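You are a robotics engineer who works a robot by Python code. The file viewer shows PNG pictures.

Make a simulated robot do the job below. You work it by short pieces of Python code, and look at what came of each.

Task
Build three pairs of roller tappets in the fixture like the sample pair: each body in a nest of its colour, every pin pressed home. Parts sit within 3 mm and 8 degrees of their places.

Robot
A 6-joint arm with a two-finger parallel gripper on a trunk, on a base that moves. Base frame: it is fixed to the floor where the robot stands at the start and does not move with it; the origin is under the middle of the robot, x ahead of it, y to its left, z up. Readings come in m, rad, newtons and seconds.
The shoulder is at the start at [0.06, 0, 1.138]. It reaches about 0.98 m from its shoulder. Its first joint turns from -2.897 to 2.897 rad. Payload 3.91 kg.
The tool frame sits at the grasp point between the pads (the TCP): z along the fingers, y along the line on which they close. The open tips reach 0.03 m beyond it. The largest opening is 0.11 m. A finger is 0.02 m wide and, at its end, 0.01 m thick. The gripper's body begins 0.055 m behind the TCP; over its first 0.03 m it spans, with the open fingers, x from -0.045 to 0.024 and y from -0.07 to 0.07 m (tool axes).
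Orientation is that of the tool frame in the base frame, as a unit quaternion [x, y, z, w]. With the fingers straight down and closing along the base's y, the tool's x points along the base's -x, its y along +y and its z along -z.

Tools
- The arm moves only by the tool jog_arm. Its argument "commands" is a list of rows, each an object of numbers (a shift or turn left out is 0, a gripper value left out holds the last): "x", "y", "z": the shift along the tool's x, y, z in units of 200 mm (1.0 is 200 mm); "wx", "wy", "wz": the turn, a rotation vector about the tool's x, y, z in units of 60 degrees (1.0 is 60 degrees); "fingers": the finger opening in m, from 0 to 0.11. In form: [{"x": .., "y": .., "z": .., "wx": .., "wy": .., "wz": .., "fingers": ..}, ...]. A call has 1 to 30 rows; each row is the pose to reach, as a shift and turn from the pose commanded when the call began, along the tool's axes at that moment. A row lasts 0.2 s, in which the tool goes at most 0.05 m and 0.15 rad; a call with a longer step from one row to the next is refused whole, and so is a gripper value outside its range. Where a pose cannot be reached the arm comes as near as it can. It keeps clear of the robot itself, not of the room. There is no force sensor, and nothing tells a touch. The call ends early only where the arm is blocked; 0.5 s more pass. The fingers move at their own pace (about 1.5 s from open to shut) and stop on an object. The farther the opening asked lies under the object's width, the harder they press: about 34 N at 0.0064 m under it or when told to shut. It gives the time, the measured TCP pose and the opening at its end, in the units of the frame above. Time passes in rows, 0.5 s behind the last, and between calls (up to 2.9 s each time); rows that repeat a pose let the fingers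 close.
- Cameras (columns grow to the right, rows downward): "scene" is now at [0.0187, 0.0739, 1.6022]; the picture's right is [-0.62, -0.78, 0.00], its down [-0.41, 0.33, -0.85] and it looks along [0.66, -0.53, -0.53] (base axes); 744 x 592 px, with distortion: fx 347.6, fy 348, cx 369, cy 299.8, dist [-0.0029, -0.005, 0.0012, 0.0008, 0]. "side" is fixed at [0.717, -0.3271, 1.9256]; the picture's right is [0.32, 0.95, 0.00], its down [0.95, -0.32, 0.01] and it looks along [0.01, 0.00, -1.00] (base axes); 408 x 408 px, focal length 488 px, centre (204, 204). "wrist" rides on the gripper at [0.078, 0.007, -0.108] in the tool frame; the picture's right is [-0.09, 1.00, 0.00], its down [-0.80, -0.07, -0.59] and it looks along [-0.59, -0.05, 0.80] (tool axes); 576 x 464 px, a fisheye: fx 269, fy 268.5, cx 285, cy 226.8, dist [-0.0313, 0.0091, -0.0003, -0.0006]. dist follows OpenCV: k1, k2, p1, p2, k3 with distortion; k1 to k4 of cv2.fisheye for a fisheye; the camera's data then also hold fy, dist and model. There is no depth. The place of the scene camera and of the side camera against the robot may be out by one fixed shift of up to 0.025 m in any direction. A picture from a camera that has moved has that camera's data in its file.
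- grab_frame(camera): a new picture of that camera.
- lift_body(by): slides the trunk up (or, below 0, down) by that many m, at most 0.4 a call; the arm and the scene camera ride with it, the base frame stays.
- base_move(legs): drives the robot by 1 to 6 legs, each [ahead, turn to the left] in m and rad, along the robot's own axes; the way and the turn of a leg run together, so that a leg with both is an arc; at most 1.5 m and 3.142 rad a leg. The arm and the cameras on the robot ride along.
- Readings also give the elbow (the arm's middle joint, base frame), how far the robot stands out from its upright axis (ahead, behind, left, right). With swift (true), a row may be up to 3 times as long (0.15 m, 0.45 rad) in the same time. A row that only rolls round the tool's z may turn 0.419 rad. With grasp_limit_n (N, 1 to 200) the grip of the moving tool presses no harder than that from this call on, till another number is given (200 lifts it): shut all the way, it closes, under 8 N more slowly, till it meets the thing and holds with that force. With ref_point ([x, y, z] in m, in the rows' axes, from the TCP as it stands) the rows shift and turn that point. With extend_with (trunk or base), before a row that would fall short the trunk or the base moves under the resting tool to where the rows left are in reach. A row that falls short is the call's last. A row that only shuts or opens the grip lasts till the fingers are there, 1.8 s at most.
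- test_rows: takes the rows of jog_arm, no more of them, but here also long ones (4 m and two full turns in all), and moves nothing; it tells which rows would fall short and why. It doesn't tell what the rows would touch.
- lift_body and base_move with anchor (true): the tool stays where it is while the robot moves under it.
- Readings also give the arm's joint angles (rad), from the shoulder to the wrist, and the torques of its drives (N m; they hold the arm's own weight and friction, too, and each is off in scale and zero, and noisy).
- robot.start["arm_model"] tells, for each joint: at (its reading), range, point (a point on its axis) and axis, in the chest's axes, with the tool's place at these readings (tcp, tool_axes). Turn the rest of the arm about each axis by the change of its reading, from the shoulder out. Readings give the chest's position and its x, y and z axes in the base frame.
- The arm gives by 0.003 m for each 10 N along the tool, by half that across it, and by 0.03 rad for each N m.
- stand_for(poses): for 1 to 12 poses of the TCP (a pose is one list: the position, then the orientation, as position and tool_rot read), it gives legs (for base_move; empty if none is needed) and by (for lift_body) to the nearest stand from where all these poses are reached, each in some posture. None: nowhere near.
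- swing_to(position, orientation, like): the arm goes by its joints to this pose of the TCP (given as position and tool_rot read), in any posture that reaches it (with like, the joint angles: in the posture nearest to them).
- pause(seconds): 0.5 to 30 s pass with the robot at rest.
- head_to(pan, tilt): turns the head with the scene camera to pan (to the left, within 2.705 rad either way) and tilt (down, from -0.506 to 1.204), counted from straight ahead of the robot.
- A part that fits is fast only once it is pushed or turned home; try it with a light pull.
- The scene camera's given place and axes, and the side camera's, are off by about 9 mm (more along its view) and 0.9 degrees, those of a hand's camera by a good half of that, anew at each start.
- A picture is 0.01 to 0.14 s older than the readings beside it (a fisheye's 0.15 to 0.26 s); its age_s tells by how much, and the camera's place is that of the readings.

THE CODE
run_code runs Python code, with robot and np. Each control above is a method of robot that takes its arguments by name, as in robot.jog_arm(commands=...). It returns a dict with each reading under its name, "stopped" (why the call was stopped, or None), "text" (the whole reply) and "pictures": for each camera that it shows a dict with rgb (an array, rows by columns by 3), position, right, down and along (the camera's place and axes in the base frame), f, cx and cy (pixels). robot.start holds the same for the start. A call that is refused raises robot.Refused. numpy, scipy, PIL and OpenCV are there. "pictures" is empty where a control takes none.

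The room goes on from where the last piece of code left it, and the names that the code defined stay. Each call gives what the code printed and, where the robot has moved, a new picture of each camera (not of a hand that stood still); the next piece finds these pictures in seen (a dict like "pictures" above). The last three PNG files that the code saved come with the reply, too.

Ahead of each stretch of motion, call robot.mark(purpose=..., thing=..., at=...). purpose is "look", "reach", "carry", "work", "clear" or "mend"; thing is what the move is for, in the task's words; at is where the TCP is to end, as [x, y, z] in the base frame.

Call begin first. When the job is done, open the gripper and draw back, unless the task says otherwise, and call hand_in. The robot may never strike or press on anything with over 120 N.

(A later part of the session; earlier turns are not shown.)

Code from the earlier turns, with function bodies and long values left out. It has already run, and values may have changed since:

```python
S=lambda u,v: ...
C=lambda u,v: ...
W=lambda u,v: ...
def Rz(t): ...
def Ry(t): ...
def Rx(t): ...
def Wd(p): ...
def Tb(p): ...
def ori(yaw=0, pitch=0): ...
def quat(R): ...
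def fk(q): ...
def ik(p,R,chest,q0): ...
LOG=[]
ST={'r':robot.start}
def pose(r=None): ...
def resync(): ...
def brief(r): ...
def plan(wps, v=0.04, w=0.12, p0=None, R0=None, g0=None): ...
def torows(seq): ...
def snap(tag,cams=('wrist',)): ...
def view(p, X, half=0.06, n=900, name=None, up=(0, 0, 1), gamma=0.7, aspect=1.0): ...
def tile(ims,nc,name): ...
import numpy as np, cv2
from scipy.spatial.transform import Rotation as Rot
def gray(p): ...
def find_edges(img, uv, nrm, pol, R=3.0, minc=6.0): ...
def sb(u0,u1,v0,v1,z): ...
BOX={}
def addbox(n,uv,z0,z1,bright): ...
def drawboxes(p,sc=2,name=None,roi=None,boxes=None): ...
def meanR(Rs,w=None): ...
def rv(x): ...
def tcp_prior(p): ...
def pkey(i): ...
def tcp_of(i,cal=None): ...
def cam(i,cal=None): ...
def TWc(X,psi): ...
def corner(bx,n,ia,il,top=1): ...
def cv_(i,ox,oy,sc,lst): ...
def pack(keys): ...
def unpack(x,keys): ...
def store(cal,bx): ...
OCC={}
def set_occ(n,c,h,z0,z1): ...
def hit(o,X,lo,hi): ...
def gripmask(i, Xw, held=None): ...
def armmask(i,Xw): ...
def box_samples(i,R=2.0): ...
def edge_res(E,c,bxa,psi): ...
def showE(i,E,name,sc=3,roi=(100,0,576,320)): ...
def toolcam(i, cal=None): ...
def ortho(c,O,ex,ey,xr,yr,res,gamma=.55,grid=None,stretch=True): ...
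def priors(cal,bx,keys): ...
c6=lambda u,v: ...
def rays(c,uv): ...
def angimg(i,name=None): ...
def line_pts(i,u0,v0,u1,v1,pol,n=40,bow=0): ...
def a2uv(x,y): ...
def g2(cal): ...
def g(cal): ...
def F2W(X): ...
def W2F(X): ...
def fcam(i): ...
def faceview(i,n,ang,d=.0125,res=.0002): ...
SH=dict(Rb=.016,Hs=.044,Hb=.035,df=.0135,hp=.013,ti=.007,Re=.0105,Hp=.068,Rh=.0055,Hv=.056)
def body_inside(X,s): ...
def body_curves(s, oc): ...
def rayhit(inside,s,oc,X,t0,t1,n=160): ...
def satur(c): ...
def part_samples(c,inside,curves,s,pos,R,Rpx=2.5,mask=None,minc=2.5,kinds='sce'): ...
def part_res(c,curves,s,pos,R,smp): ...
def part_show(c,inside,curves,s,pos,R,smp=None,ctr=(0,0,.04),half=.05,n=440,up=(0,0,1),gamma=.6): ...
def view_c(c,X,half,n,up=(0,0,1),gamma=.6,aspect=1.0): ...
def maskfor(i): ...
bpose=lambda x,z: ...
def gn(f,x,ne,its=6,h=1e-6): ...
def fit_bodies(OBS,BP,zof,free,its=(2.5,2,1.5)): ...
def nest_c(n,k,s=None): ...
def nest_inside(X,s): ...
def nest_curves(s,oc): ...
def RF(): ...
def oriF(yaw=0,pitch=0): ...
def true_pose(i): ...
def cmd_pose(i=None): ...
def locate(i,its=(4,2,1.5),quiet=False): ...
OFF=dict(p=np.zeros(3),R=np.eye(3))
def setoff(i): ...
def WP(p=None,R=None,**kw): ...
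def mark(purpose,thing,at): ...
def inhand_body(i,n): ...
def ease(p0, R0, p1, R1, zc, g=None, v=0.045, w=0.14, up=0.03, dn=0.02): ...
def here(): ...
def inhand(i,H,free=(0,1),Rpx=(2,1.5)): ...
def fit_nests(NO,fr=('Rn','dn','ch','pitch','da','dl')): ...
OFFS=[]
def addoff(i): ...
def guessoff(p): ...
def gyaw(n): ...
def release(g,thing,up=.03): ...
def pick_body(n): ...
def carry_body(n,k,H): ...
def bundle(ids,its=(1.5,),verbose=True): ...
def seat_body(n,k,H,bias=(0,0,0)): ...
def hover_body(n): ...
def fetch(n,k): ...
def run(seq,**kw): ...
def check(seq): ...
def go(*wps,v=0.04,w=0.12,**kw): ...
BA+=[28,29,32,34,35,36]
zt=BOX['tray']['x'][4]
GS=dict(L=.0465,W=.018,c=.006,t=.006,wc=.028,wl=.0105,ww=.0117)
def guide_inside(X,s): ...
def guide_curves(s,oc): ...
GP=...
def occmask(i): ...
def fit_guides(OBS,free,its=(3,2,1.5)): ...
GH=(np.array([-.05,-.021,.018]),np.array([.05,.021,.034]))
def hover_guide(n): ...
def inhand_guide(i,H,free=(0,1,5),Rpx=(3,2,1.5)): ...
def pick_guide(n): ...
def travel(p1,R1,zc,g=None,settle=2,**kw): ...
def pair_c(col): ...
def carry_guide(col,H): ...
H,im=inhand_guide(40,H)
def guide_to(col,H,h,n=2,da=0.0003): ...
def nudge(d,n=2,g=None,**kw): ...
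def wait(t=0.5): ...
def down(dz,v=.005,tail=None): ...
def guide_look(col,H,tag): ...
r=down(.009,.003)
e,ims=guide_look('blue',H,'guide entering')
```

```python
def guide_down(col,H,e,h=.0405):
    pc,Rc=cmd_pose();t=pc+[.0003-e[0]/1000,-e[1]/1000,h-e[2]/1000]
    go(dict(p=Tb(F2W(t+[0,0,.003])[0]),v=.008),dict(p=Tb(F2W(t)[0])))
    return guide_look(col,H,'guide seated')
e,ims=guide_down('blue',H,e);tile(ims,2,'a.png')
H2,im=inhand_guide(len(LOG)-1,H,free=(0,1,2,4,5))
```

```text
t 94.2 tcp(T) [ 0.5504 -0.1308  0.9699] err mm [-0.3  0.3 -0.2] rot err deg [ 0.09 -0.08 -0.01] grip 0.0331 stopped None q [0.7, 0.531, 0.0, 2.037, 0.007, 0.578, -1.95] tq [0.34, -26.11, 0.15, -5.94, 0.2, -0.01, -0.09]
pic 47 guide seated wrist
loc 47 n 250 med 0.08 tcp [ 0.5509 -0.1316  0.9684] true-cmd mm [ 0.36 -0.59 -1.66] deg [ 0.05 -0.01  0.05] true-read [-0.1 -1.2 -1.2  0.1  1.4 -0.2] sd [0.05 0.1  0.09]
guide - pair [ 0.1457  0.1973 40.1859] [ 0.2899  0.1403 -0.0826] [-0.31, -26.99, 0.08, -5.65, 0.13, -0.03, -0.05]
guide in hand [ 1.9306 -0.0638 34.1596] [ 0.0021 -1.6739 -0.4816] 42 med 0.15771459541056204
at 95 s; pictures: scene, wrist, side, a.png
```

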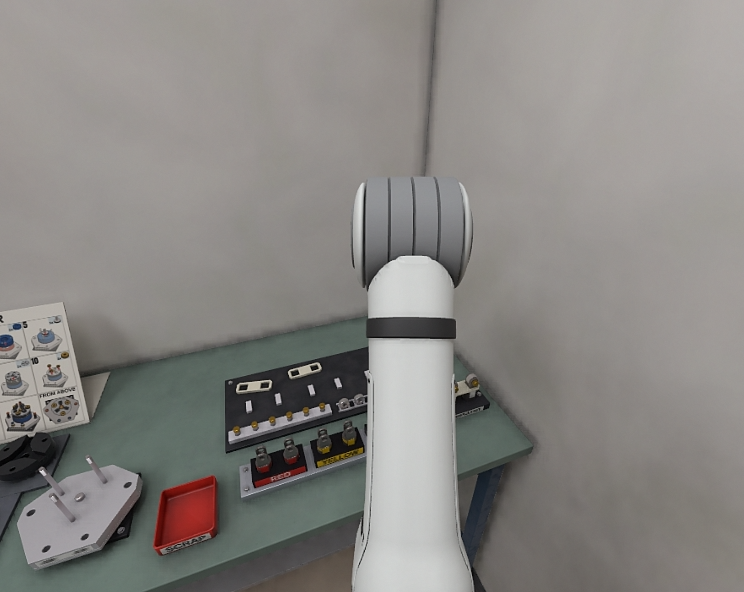

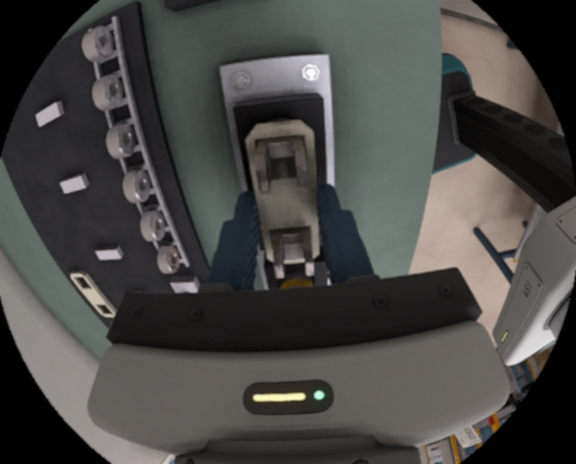

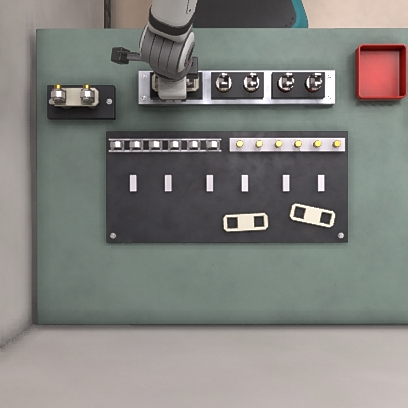

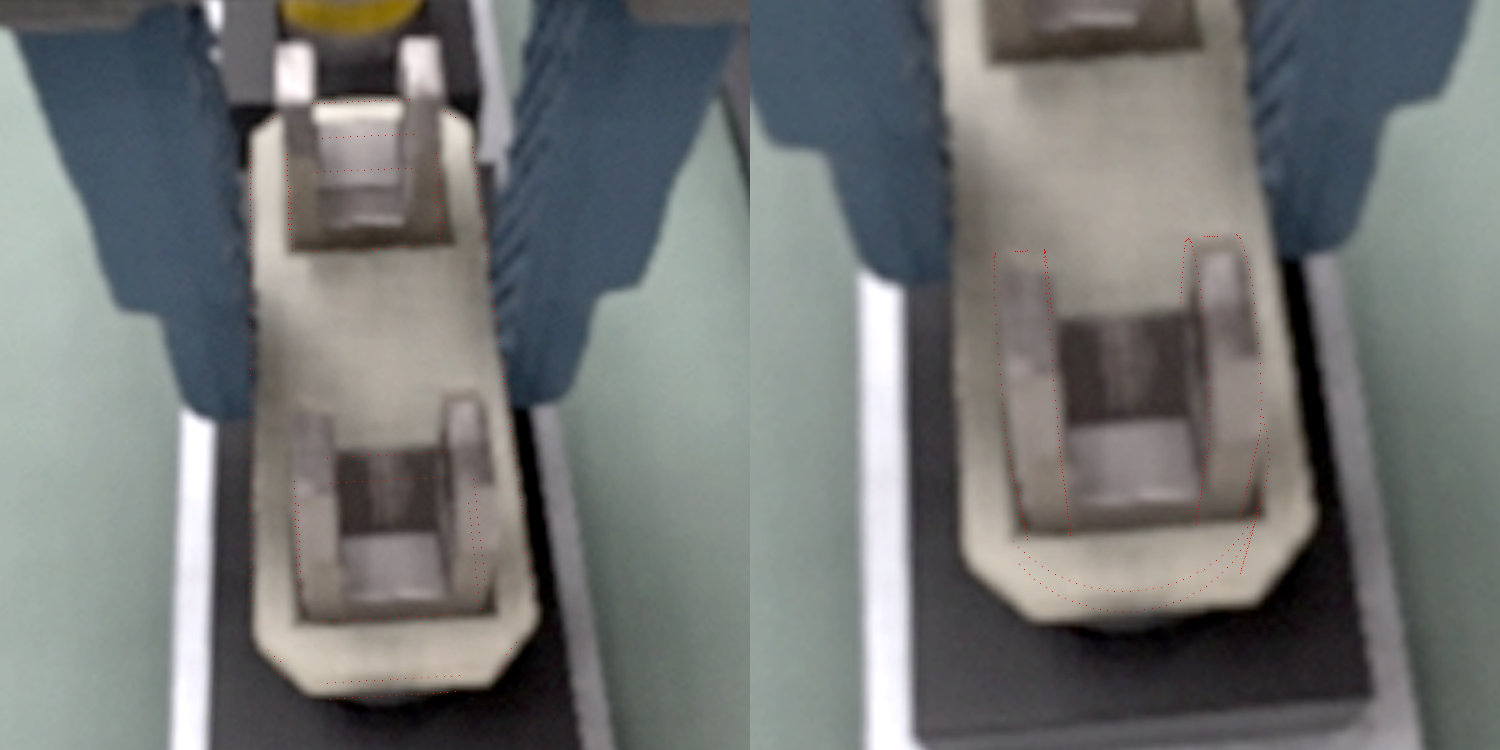

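```python
def release(g,thing,up=.03,v=.02):
    p,R=here();mark('clear',thing,p+[0,0,up]);pc,Rc=cmd_pose();return go(dict(g=g,n=2),dict(p=Tb(F2W(pc+[0,0,up])[0]),v=v))
def look(tag,held=None,its=(6,3,1.5),add=True):
    wait();p=snap(tag);i=len(LOG)-1;p['held']=held;pp,RR=locate(i,its);setoff(i)
    if add: addoff(i)
    return i,pp,RR
def travel(p1,R1,zc,g=None,**kw):
    o=guessoff(np.array(p1));pc,Rc=cmd_pose();OFF['p'],OFF['R']=o;p1=np.array(p1,float)
    return go(*ease(pc+OFF['p'],OFF['R']@Rc,p1,R1,zc,g,**kw))
def hover_guide(n):
    tgt=np.r_[GP[n][:2],zt+.0342];mark('reach','guide',tgt)
    travel(tgt+[0,0,.02],oriF(90+np.degrees(GP[n][2])),1.02,g=.052)
    i,pp,RR=look('hover '+n);o=LOG[i]['occ'].pop(n)
    im=fit_guides([(i,n)],[])[0];LOG[i]['occ'][n]=o;return im
def pick_guide(n):
    tgt=np.r_[GP[n][:2],zt+.0342];mark('reach','guide',tgt)
    r=go(WP(tgt+[0,0,.01],oriF(90+np.degrees(GP[n][2]))),WP(tgt+[0,0,.003]),WP(tgt),dict(g=0.0,n=3))
    OCC.pop(n,None);p=snap('closed '+n);i=len(LOG)-1;p['held']=GH;pp,RR=locate(i);addoff(i);setoff(i)
    pos=RR.T@(np.r_[GP[n][:2],zt]-pp);print('predicted',pos*1000);pos[1]=0
    H,im=inhand_guide(i,(pos,oriF(90).T));return H,im,r['grip_width']
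def carry_guide(col,H):
    Rn=oriF(90);seat=pair_c(col)+[0.0003,0,.040]-Rn@H[0];mark('carry','guide',seat)
    travel(seat+[0,0,.035+.005],Rn,1.04)
    e,ims=guide_look(col,H,'guide over '+col);addoff(len(LOG)-1);return e,ims
def setpair(col): set_occ('guide '+col,pair_c(col),(.019,.048),.934,.944)
OFFS[:]=[o for o in OFFS[:1]]+OFFS[-6:-1]
for j in(45,46,47): addoff(j)
release(.05,'guide',.035);setpair('blue')
im0=hover_guide('g2')
H,im,gw=pick_guide('g2')
if abs(gw-.0335)<.002:
    e,ims=carry_guide('yellow',H);tile(ims,2,'a.png')
else: tile([im],1,'a.png')
```

```text
t 96.6 tcp(T) [ 0.5497 -0.1314  1.0043] err mm [-1.  -0.3 -0.8] rot err deg [ 0.03  0.02 -0.01] grip 0.0499 stopped None q [0.702, 0.463, 0.0, 2.023, 0.005, 0.66, -1.95] tq [-0.15, -25.12, 0.13, -6.24, 0.13, 0.1, -0.05]
t 99.3 tcp(T) [0.8334 0.0113 0.9367] err mm [ 1.8  0.6 -1.1] rot err deg [ 0.24  0.16 -0.06] grip 0.0517 stopped None q [0.363, 1.103, 0.0, 0.963, -0.002, 1.075, -1.655] tq [-0.53, -41.42, 0.01, -7.57, 0.15, -0.13, 0.01]
pic 48 hover g2 wrist
loc 48 n 95 med 0.17 tcp [0.8327 0.0114 0.9369] true-cmd mm [ 0.99  0.96 -0.86] deg [-0.1  -0.32  0.07] true-read [-0.5 -0.1  0.5 -0.1 -1.6 -0.1] sd [0.13 0.16 0.18]
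g2 [0.8316 0.01  ] 2.6 [0.0404 0.053  0.0986]
t 101.7 tcp(T) [0.8297 0.0107 0.9188] err mm [-0.9  1.4 -1.1] rot err deg [-0.19  0.03 -0.15] grip 0.0326 stopped None q [0.365, 1.127, 0.0, 0.963, 0.0, 1.058, -1.658] tq [-0.15, -41.72, 0.11, -7.56, 0.19, -0.01, -0.09]
pic 49 closed g2 wrist
loc 49 n 98 med 0.13 tcp [0.8307 0.0103 0.9196] true-cmd mm [ 0.09  1.25 -0.29] deg [ 0.01 -0.    0.11] true-read [ 0.1 -0.7  0.7 -0.4 -2.9  0. ] sd [0.11 0.12 0.15]
predicted [ 0.4098 -1.067  34.7599]
guide in hand [ 0.3196  0.0615 34.7599] [ 0.      0.     -0.1128] 42 med 0.16582678918435956
t 104.4 tcp(T) [ 0.5514 -0.0054  1.0129] err mm [0.8 2.5 1.8] rot err deg [ 0.28 -0.02 -0.37] grip 0.0326 stopped None q [0.429, 0.393, 0.0, 2.115, 0.002, 0.628, -1.679] tq [0.0, -24.0, 0.02, -6.04, 0.11, -0.02, -0.04]
pic 50 guide over yellow wrist
loc 50 n 284 med 0.07 tcp [ 0.5519 -0.0064  1.0119] true-cmd mm [1.33 1.36 0.83] deg [ 0.15 -0.34  0.4 ] true-read [-0.6 -1.5 -0.6  1.2 -0.1  1.1] sd [0.07 0.11 0.1 ]
guide - pair [ 1.4217  2.2443 82.0058] [ 0.0867 -0.3185  0.3146] [-0.22, -23.13, 0.02, -6.09, 0.14, 0.0, -0.04]
at 105 s; pictures: scene, wrist, side, a.png
```

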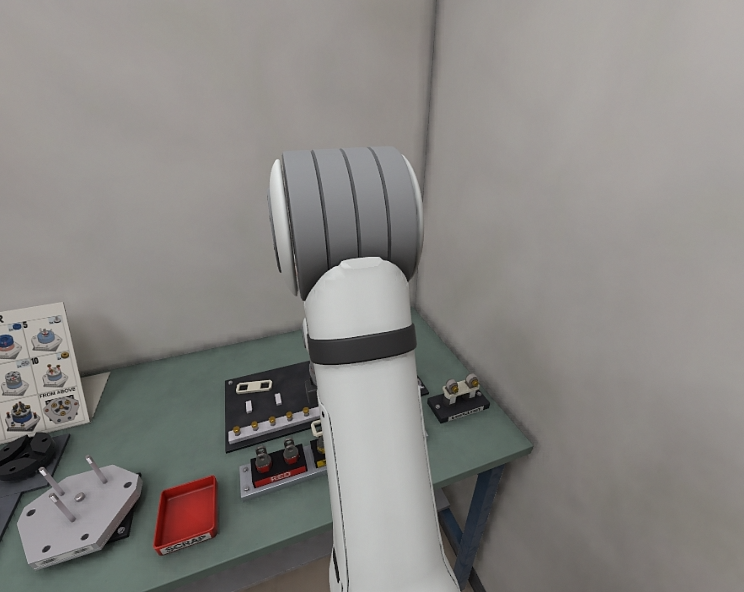

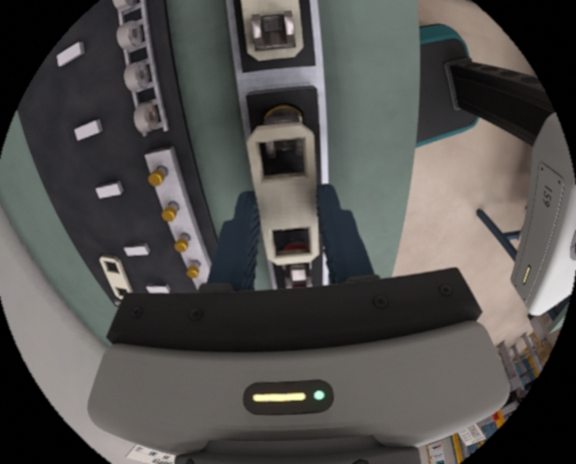

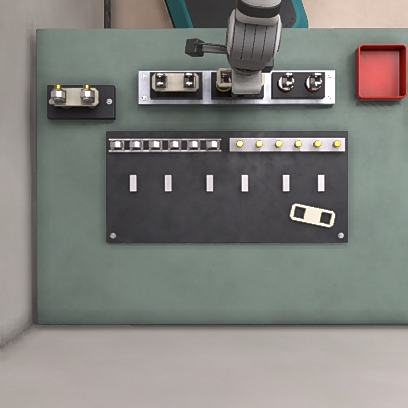

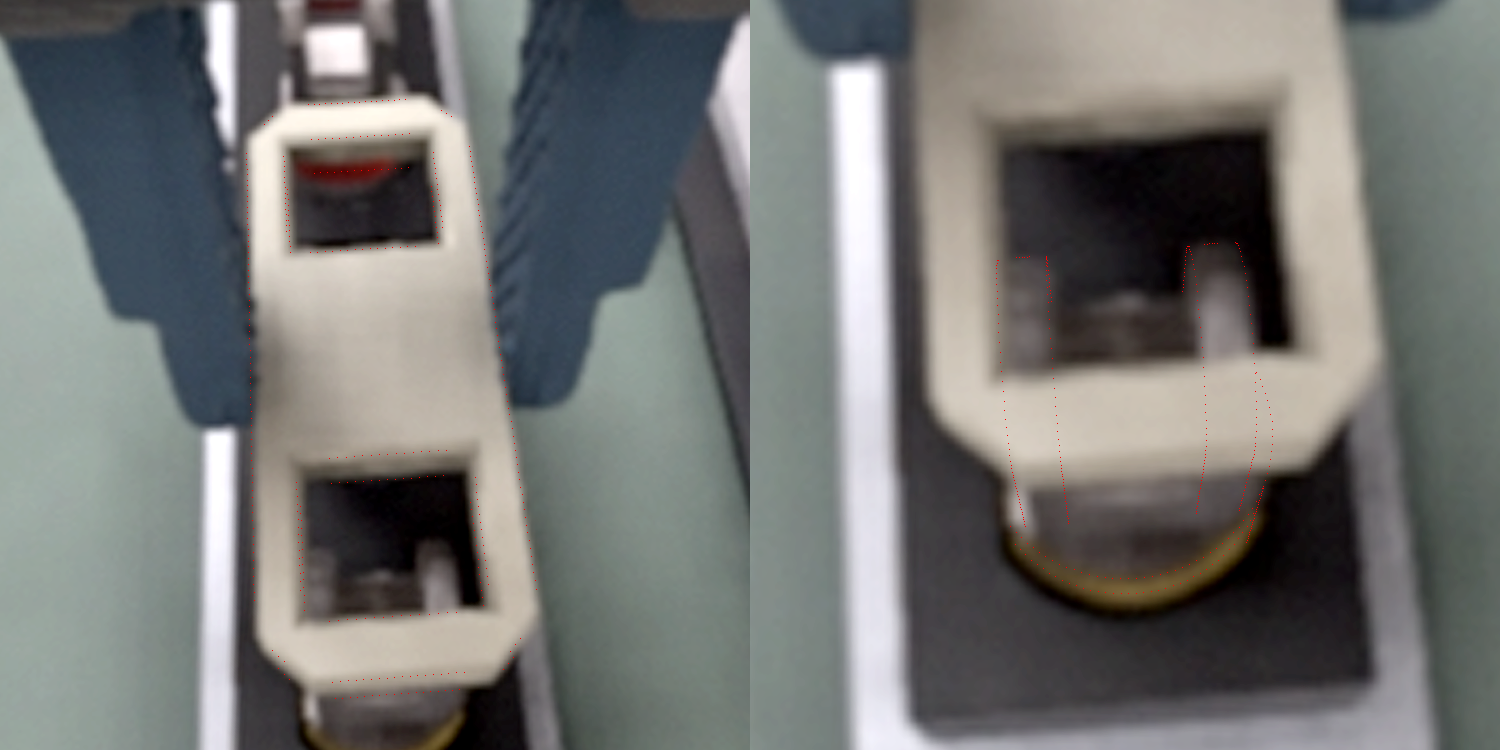

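```python
def guide_enter(col,H,e):
    pc,Rc=cmd_pose();t=pc+[.0001-e[0]/1000,-e[1]/1000,-e[2]/1000];T=lambda h,**k:dict(p=Tb(F2W(t+[0,0,h])[0]),**k)
    go(T(.0785),T(.0765),T(.068,v=.003))
    return guide_look(col,H,'guide entering')
e,ims=guide_enter('yellow',H,e)
tq=ST['r']['joint torques']
if e[2]<69.8 and tq[1]<-22.5:
    e,ims=guide_down('yellow',H,e,.040)
tile(ims,2,'a.png')
```

```text
t 106.1 tcp(T) [ 0.5495 -0.0099  0.997 ] err mm [ 0.3  0.3 -0.1] rot err deg [ 0.28 -0.02 -0.37] grip 0.0326 stopped None q [0.44, 0.419, 0.0, 2.131, 0.002, 0.585, -1.689] tq [-0.64, -23.41, 0.0, -5.27, 0.08, 0.1, 0.02]
pic 51 guide entering wrist
loc 51 n 281 med 0.07 tcp [ 0.5494 -0.0107  0.9961] true-cmd mm [ 0.2  -0.69 -0.94] deg [ 0.19 -0.36  0.39] true-read [-0.7 -0.9 -0.5  1.6 -1.6  1.3] sd [0.07 0.09 0.09]
guide - pair [-1.0224 -2.02   66.2311] [ 0.1288 -0.3381  0.3004] [-0.09, -23.67, 0.0, -5.3, 0.17, 0.29, -0.08]
t 107.7 tcp(T) [ 0.549  -0.0078  0.9698] err mm [-1.5  0.3 -1. ] rot err deg [ 0.28 -0.02 -0.37] grip 0.0326 stopped None q [0.435, 0.478, 0.0, 2.138, 0.002, 0.52, -1.686] tq [-0.32, -25.32, 0.11, -5.12, 0.1, -0.14, 0.0]
pic 52 guide seated wrist
loc 52 n 289 med 0.11 tcp [ 0.5502 -0.009   0.9694] true-cmd mm [-0.41 -1.02 -1.42] deg [ 0.24 -0.25  0.39] true-read [ 0.4 -1.4 -0.4  2.8 -0.3  0.8] sd [0.05 0.07 0.08]
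guide - pair [-0.3744 -0.3017 39.5203] [ 0.1755 -0.2286  0.3038] [-0.09, -25.23, 0.15, -5.43, 0.13, 0.0, -0.06]
at 108 s; pictures: scene, wrist, side, a.png
```

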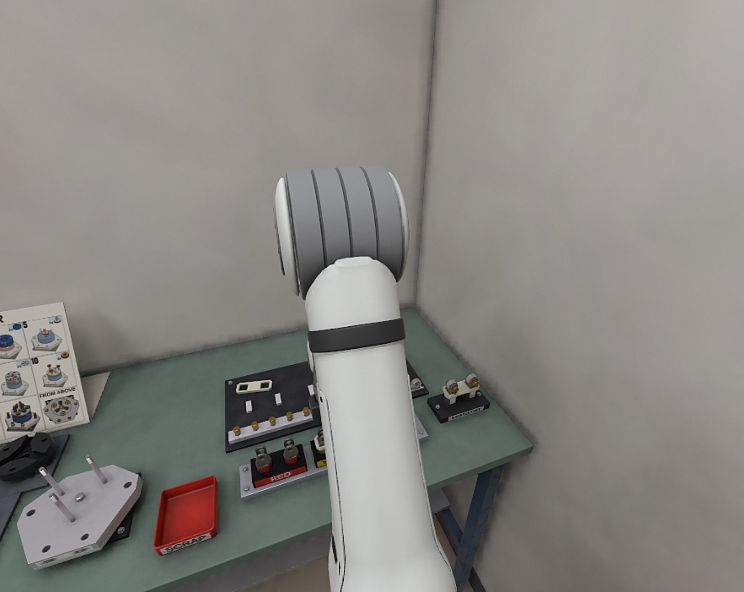

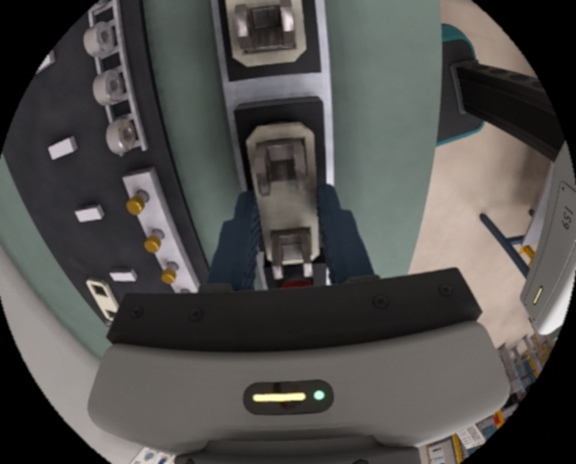

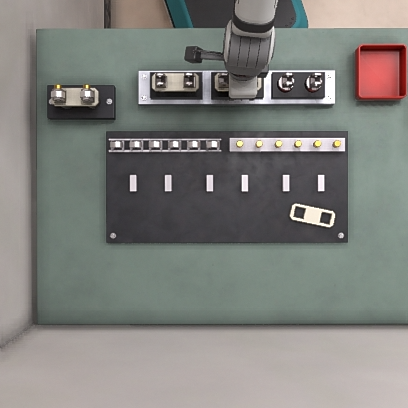

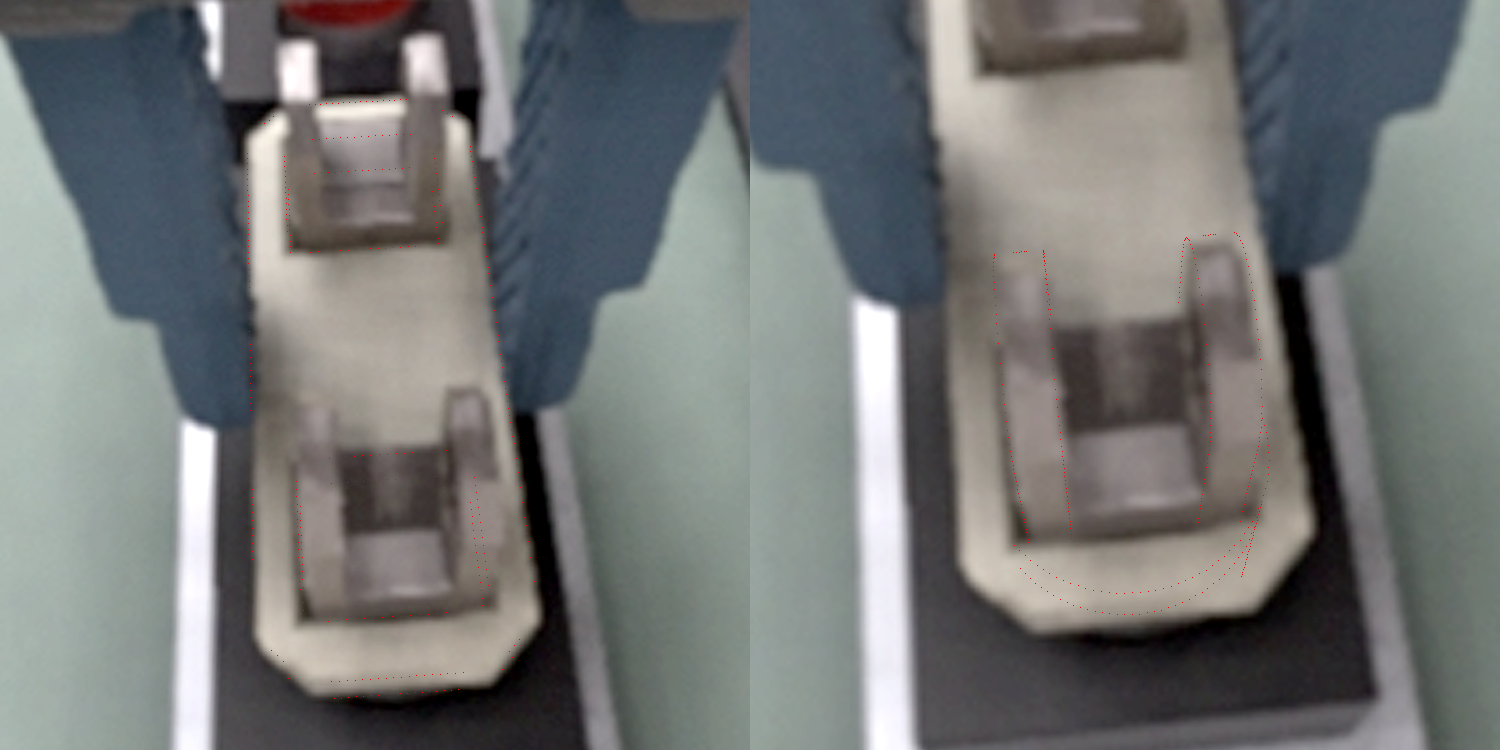

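```python
SLOW=[]
def addslow(i):
    p,R=true_pose(i);pc,Rc=cmd_pose(i);SLOW.append((p,p-pc,Rot.from_matrix(R@Rc.T).as_rotvec()))
for j in(45,46,47,51,52,49): addslow(j)
def guessoff(p):
    w=np.array([1/(np.linalg.norm((o[0]-p)*[1,1,.5])+.05)**3 for o in SLOW]);w/=w.sum()
    return sum(a*o[1] for a,o in zip(w,SLOW)),rv(sum(a*o[2] for a,o in zip(w,SLOW)))
def travel(p1,R1,zc,g=None,**kw):
    # flowing arc that ends in a short slow glide, so that all joints come to rest gently
    o=guessoff(np.array(p1));pc,Rc=cmd_pose();OFF['p'],OFF['R']=o;p1=np.array(p1,float);p0=pc+OFF['p']
    d=(p0-p1)*[1,1,0];d=d/np.linalg.norm(d)*.003+[0,0,.005]
    return go(*ease(p0,OFF['R']@Rc,p1+d,R1,zc,g,**kw),WP(p1+d*.35,R1),WP(p1,R1))
release(.05,'guide',.035);setpair('yellow')
im0=hover_guide('g3')
H,im,gw=pick_guide('g3')
if abs(gw-.0335)<.002:
    e,ims=carry_guide('red',H);tile(ims,2,'a.png')
else: tile([im],1,'a.png')
```

```text
t 109.7 tcp(T) [ 0.5489 -0.0101  1.0022] err mm [-1.6 -2.  -3.6] rot err deg [ 0.28 -0.02 -0.37] grip 0.0497 stopped None q [0.438, 0.407, 0.0, 2.131, 0.002, 0.6, -1.688] tq [0.55, -22.74, 0.03, -5.98, 0.11, -0.03, -0.09]
t 112.6 tcp(T) [0.8159 0.1515 0.9399] err mm [-1.4  1.8  0.2] rot err deg [-0.01  0.03 -0.13] grip 0.0521 stopped None q [0.168, 1.07, 0.0, 1.026, 0.0, 1.047, -1.204] tq [-0.43, -41.62, 0.03, -7.54, 0.11, -0.11, -0.02]
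pic 53 hover g3 wrist
loc 53 n 162 med 0.11 tcp [0.8145 0.1502 0.9392] true-cmd mm [-2.99  0.83 -0.55] deg [-0.14 -0.15  0.  ] true-read [-1.5 -0.3 -1.  -3.8 -1.3 -1.8] sd [0.09 0.08 0.08]
g3 [0.8178 0.1498] -12.2 [0.0376 0.0548 0.0837]
t 115.1 tcp(T) [0.8196 0.1499 0.9184] err mm [-0.9  0.7 -1.2] rot err deg [ 0.02  0.15 -0.29] grip 0.0329 stopped None q [0.169, 1.112, 0.0, 0.998, 0.0, 1.033, -1.206] tq [-0.1, -42.09, 0.04, -7.47, 0.17, 0.0, -0.09]
pic 54 closed g3 wrist
loc 54 n 123 med 0.14 tcp [0.8193 0.1492 0.9187] true-cmd mm [-1.51  0.21 -0.84] deg [-0.4  -0.19  0.16] true-read [-0.6 -0.5 -0.1 -5.7 -0.9 -2.2] sd [0.11 0.09 0.09]
predicted [-0.4422  1.6375 33.9009]
guide in hand [-0.5058  0.1188 33.9009] [ 0.      0.     -0.0384] 42 med 0.16929481724434217
t 118.0 tcp(T) [0.5505 0.1154 1.0088] err mm [-0.4 -0.6 -1.5] rot err deg [ 0.23 -0.16 -0.22] grip 0.0329 stopped None q [0.154, 0.407, 0.0, 2.105, 0.0, 0.63, -1.398] tq [-0.56, -23.37, 0.09, -5.93, 0.09, -0.05, -0.02]
pic 55 guide over red wrist
loc 55 n 317 med 0.08 tcp [0.5505 0.1139 1.0085] true-cmd mm [-0.58 -2.25 -1.77] deg [ 0.26 -0.19  0.24] true-read [-0.8 -1.7 -0.4  1.1  0.1  1. ] sd [0.07 0.1  0.09]
guide - pair [-0.299  -1.481  79.4892] [ 0.0995  0.0375 -0.0151] [-0.09, -24.05, 0.01, -6.03, 0.13, 0.04, -0.03]
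at 119 s; pictures: scene, wrist, side, a.png
```

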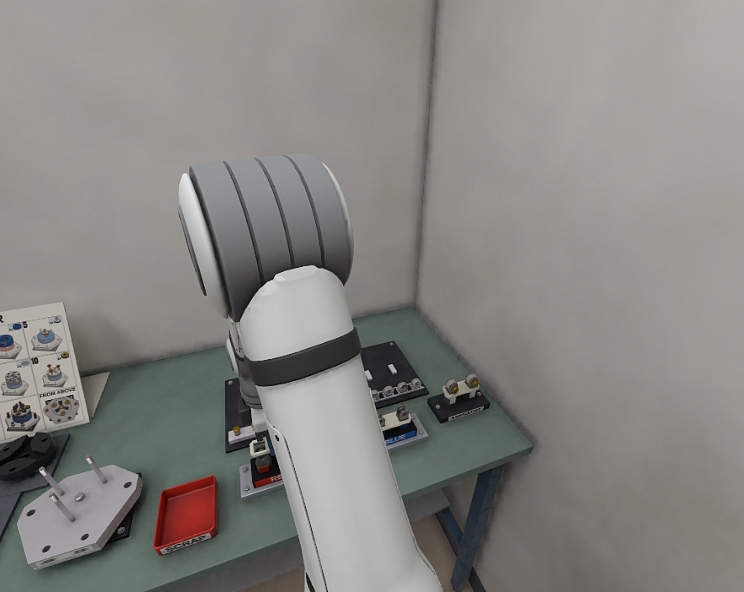

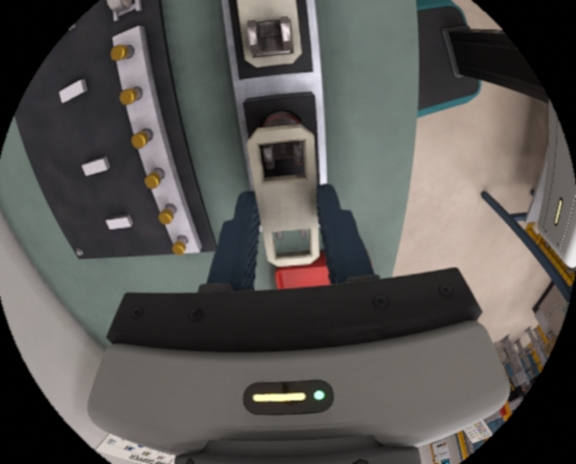

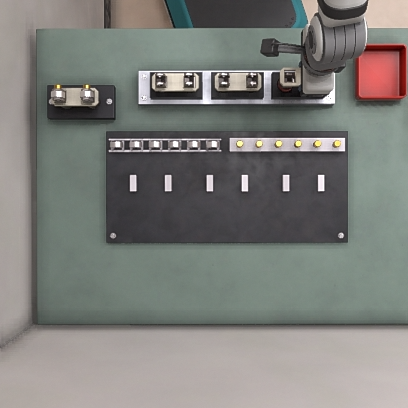

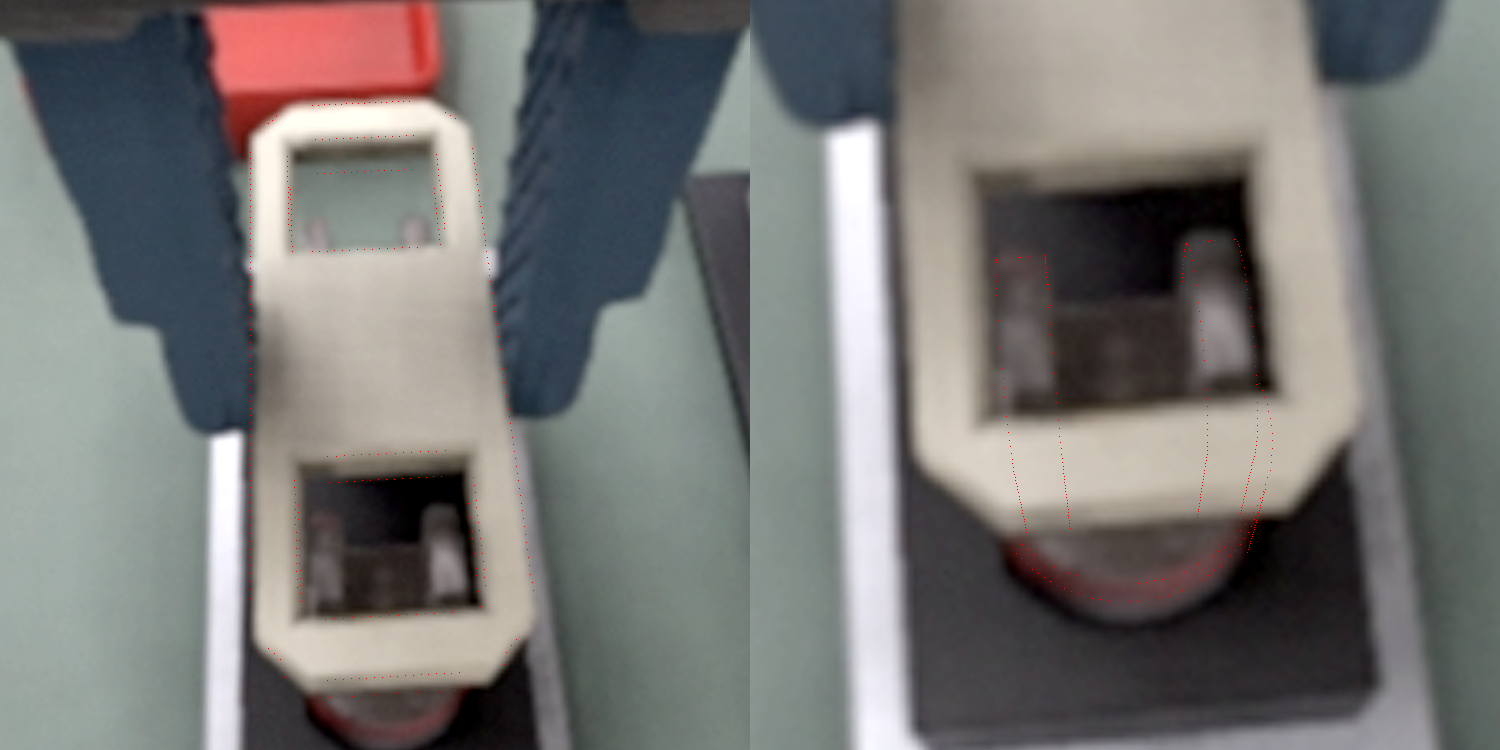

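```python
e2=e.copy();e2[0]=0.1;e2[1]*=.6
e,ims=guide_enter('red',H,e2);addslow(len(LOG)-1)
tq=ST['r']['joint torques']
if e[2]<69.8 and tq[1]<-22.5:
    e[:2]*=.6
    e,ims=guide_down('red',H,e,.040);addslow(len(LOG)-1)
    if e[2]<41.5: release(.05,'guide',.035);setpair('red')
# study rollers in earlier pictures
ims=[view_c(fcam(i),np.array(X),.035,500,(0,0,1),.8)['rgb'] for i,X in((47,(.670,-.216,.90)),(47,(.670,-.176,.90)),(39,(.670,-.176,.90)),(11,(.670,-.257,.90)),(33,(.670,-.055,.90)),(52,(.670,-.055,.90)))]
tile(ims,3,'a.png')
tile([ortho(fcam(2),[.67,-.155,.905],[0,-1,0],[-1,0,0],(-.135,.135),(-.025,.025),.00018,grid=.01,gamma=1),ortho(fcam(11),[.67,-.155,.905],[0,-1,0],[-1,0,0],(-.135,.135),(-.025,.025),.00018,grid=.01,gamma=1)],1,'b.png')
```

```text
t 120.0 tcp(T) [0.5513 0.1167 0.9989] err mm [ 0.4 -0.2  0.1] rot err deg [ 0.07 -0.14 -0.22] grip 0.0329 stopped None q [0.152, 0.431, 0.0, 2.107, 0.002, 0.606, -1.396] tq [-0.33, -24.73, 0.13, -5.86, 0.16, -0.46, -0.01]
pic 56 guide entering wrist
loc 56 n 318 med 0.07 tcp [0.5513 0.1151 0.9972] true-cmd mm [ 0.25 -1.97 -1.57] deg [ 0.25 -0.17  0.23] true-read [-0.8 -1.8 -0.3  1.3  0.2  0.9] sd [0.06 0.09 0.09]
guide - pair [ 0.5172 -0.3206 68.1976] [ 0.0893  0.0609 -0.0233] [-0.22, -24.47, 0.1, -6.0, 0.15, -0.18, -0.07]
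t 121.7 tcp(T) [0.5502 0.1167 0.9708] err mm [-0.7 -0.4  0.2] rot err deg [ 0.23 -0.16 -0.22] grip 0.0329 stopped None q [0.15, 0.489, 0.0, 2.121, -0.002, 0.532, -1.393] tq [-0.78, -25.89, 0.17, -5.63, 0.17, 0.05, -0.12]
pic 57 guide seated wrist
loc 57 n 333 med 0.09 tcp [0.5505 0.1158 0.9686] true-cmd mm [-0.57 -1.44 -2.02] deg [ 0.25 -0.16  0.26] true-read [-0.1 -1.  -1.8  1.6 -0.1  1.9] sd [0.05 0.06 0.07]
guide - pair [-0.3244  0.4015 39.5518] [0.0883 0.0695 0.0002] [-0.14, -25.26, 0.13, -5.39, 0.14, 0.05, -0.04]
t 123.9 tcp(T) [0.5495 0.1169 1.0024] err mm [-1.4 -0.1 -3.2] rot err deg [ 0.23 -0.16 -0.22] grip 0.0499 stopped None q [0.148, 0.417, 0.0, 2.11, 0.0, 0.614, -1.393] tq [-0.09, -23.54, -0.03, -6.11, 0.15, -0.08, -0.06]
at 124 s; pictures: scene, wrist, side, a.png, b.png
```

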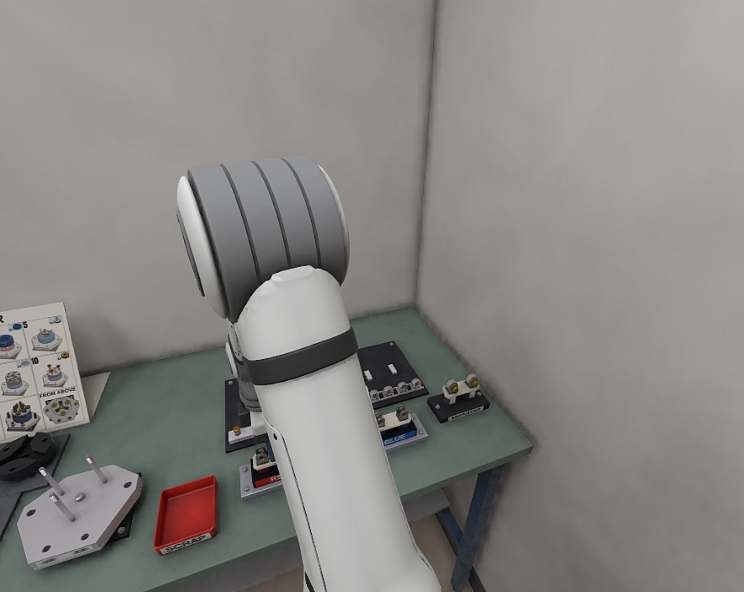

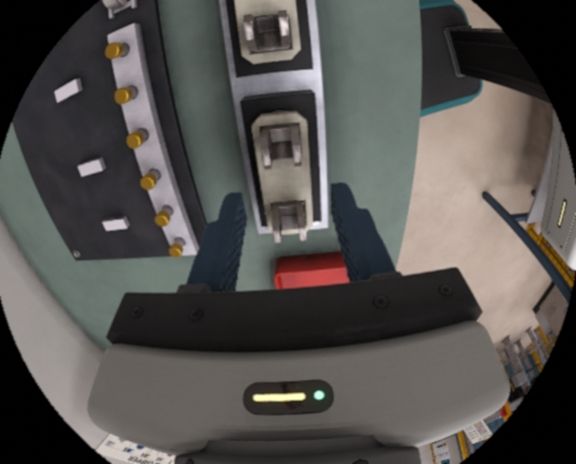

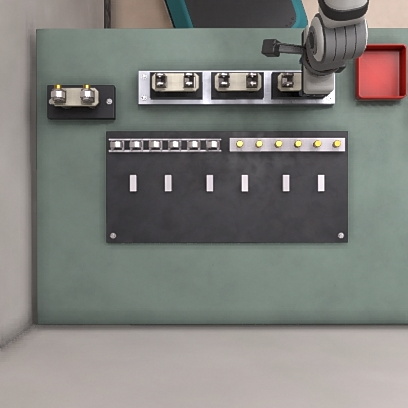

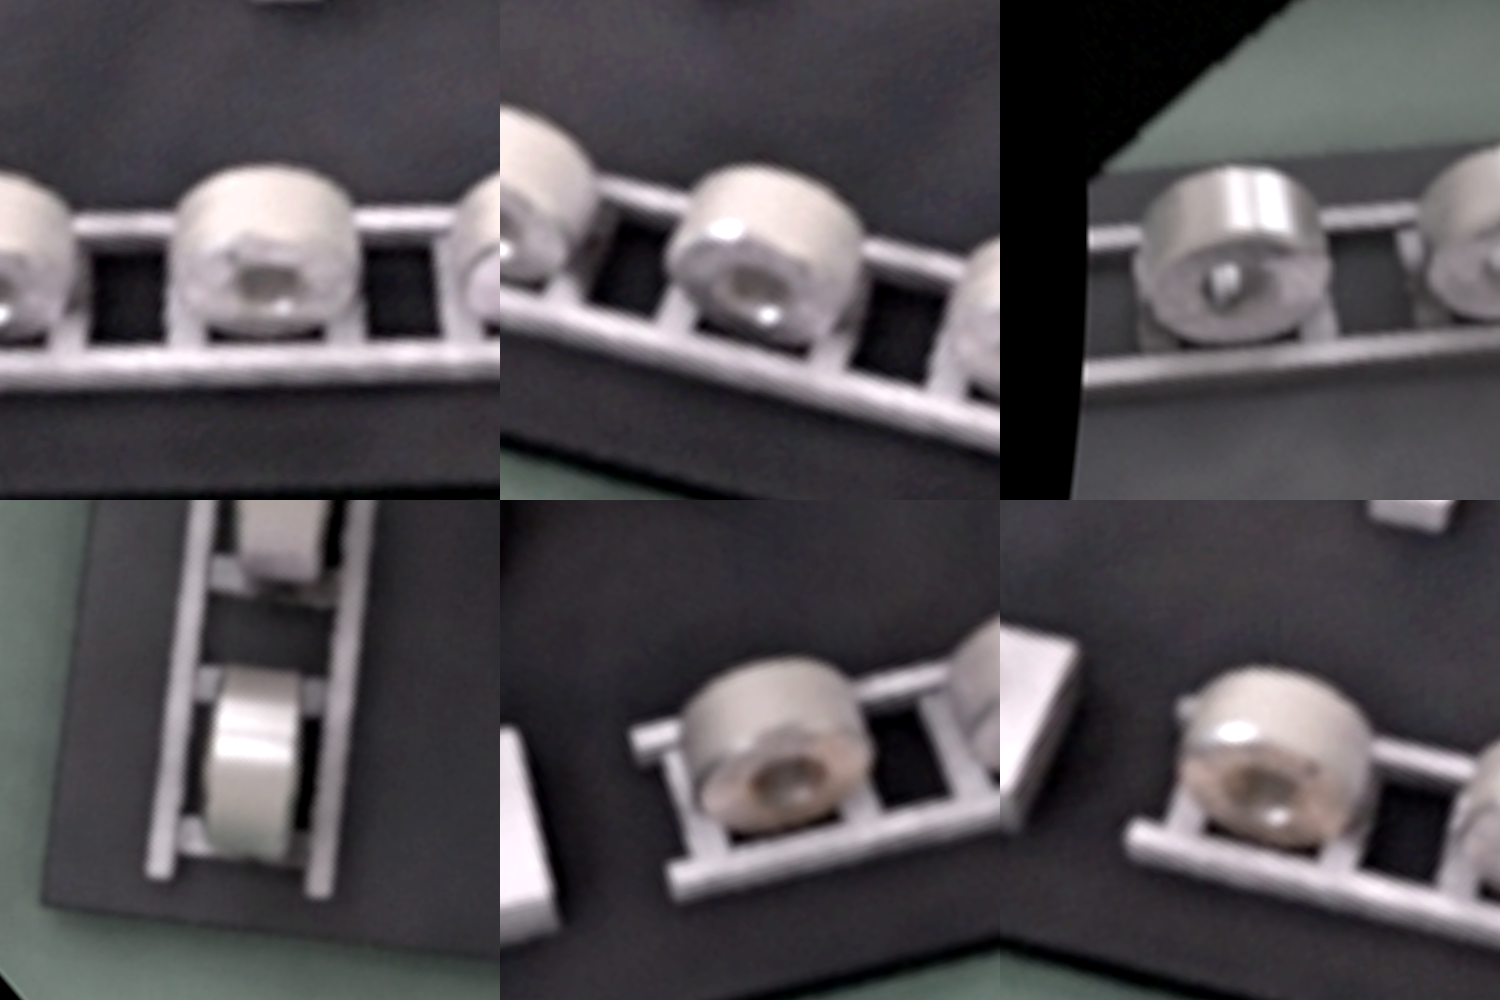

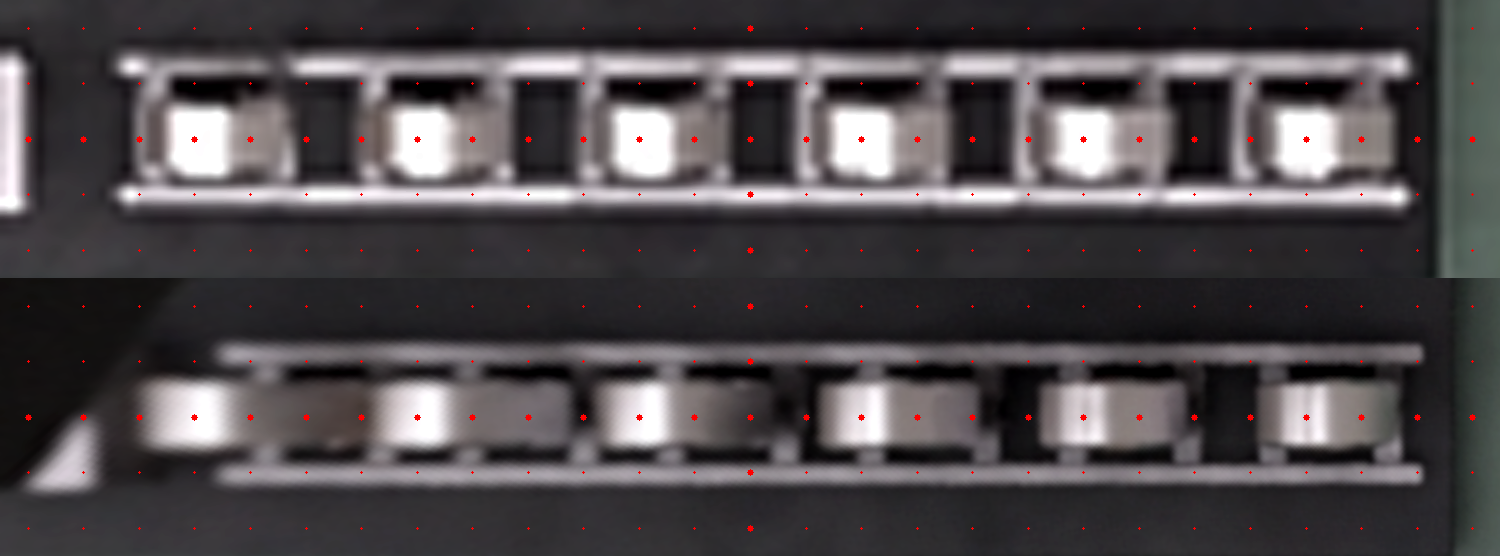

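```python
i,pp,RR=look('after guides');ig=i
BA+=[45,47,50,52,53,55,57,i]
Es=bundle(BA,(1.5,),False);zt=BOX['tray']['x'][4]
for j in range(37,i):
    if LOG[j]['cam']=='wrist' and j not in BA: locate(j,(2,1.5),quiet=True)
SLOW.clear()
for j in(45,46,47,51,52,49,54,56,57): addslow(j)
RS=dict(R=.013,h=.006,rb=.005,z=.014)
def roller_inside(X,s):
    r=np.hypot(X[...,1],X[...,2]);return (r<s['R'])&(r>s['rb'])&(np.abs(X[...,0])<s['h'])
def roller_curves(s,oc):
    t=np.radians(np.arange(-180,180,10));C=[]
    for x in(s['h'],-s['h']):
        C.append((np.c_[np.full(36,x),s['R']*np.cos(t),s['R']*np.sin(t)],'s'));C.append((np.c_[np.full(12,x),s['rb']*np.cos(t[::3]),s['rb']*np.sin(t[::3])],'h'))
    D=np.hypot(oc[1],oc[2]);b0=np.arctan2(oc[2],oc[1]);db=np.arccos(s['R']/D)
    for sg in(-1,1):
        b=b0+sg*db;C.append((np.c_[np.linspace(-.6,.6,5)*s['h'],np.full(5,s['R']*np.cos(b)),np.full(5,s['R']*np.sin(b))],'s'))
    return C
RP={k:np.array([.670,-.0585-.040*k]) for k in range(6)}
def rmask(i,k):
    oc=fcam(i)['position'];m0=maskfor(i)
    def m(X):
        r=m0(X)|(X[:,2]<zt+.008)
        for j in RP:
            if j!=k and j not in LOG[i].get('gone',()): r|=rayhit(roller_inside,dict(R=.0145,h=.0075,rb=0),oc-np.r_[RP[j],zt+.014],X-np.r_[RP[j],zt+.014],-.06,.06,120)
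        for n,(l_,h_) in LOG[i].get('occ',OCC).items():
            if n!='rol': r|=hit(oc,X,l_,h_)
        return r
    return m
def fit_rollers(OBS,free,its=(3,2,1.5)):
    names=list(dict.fromkeys(n for i,n in OBS));cs={i:fcam(i) for i,n in OBS};x00=np.r_[[RS[k] for k in free],np.concatenate([RP[n] for n in names])];I=np.eye(3)
    for R_ in its:
        sm=[part_samples(cs[i],roller_inside,roller_curves,RS,np.r_[RP[n],zt+RS['z']],I,R_,rmask(i,n),8) for i,n in OBS];ne=sum(len(s[0]) for s in sm)
        def f(x):
            s=dict(RS,**dict(zip(free,x)));b={n:x[len(free)+2*j:][:2] for j,n in enumerate(names)}
            return np.r_[np.concatenate([part_res(cs[i],roller_curves,s,np.r_[b[n],zt+s['z']],I,q)/.25 for (i,n),q in zip(OBS,sm)]),(x-x00)/.003]
        x,sd=gn(f,np.r_[[RS[k] for k in free],np.concatenate([RP[n] for n in names])],ne)
        RS.update(dict(zip(free,x)))
        for j,n in enumerate(names): RP[n]=x[len(free)+2*j:][:2]
    if free: print({k:round(float(RS[k])*1000,2) for k in RS})
    for j,n in enumerate(names): print(n,RP[n],sd[len(free)+2*j:][:2]*1000)
    return [part_show(cs[i],roller_inside,roller_curves,RS,np.r_[RP[n],zt+RS['z']],I,q,(0,0,0),.025,370,(0,0,1)) for (i,n),q in zip(OBS,sm)]
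ROBS=[(11,5),(11,4),(47,4),(47,3),(39,3),(39,1),(29,0),(29,1),(29,2),(52,0),(33,0),(33,1),(8,3),(8,2),(37,5),(37,4),(47,2),(47,1),(6,5),(6,4),(28,0),(28,1),(28,2),(40,2),(40,1),(35,0)]
ims=fit_rollers(ROBS,['R','h','z']);tile(ims[:12],4,'a.png')
```

```text
pic 58 after guides wrist
loc 58 n 397 med 0.08 tcp [0.55   0.1163 1.0025] true-cmd mm [-1.03 -0.99 -3.11] deg [ 0.33 -0.16  0.21] true-read [-0.2 -1.1  0.1  2.4  0.4  0.9] sd [0.05 0.09 0.08]
mount [  2.8528  -1.9885   3.877  -12.9815   1.1061   9.8688] sd [0.1684 0.1602 0.5116 0.4565 0.602  0.8737] psi 0.0236486931186502
fix [ 0.5158  0.5853 -0.213   0.1963  0.8954] [0.2 0.2 0.2 0.2 0.5]
blue [ 0.5246  0.5761 -0.1871 -0.0797  0.9195] [0.2 0.2 0.2 0.2 0.5]
yellow [ 0.5247  0.5762 -0.0621  0.0452  0.9195] [0.2 0.2 0.2 0.2 0.5]
red [0.5248 0.5762 0.0628 0.1701 0.9196] [0.2 0.2 0.2 0.2 0.5]
tray [ 0.6404  0.8754 -0.2839  0.2265  0.885 ] [0.2 0.2 0.2 0.2 0.5]
strip [ 0.6563  0.6846 -0.0234  0.2166  0.8969] [0.1 0.2 0.2 0.2 0.5]
{'R': 12.93, 'h': 5.57, 'rb': 5.0, 'z': 13.38}
5 [ 0.6708 -0.2584] [0.0344 0.0465]
4 [ 0.6705 -0.2183] [0.0337 0.0377]
3 [ 0.6704 -0.1781] [0.0389 0.046 ]
1 [ 0.6704 -0.0983] [0.0357 0.0316]
0 [ 0.6704 -0.0584] [0.0411 0.037 ]
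2 [ 0.6704 -0.1382] [0.0349 0.0329]
at 124 s; pictures: scene, wrist, side, a.png
```

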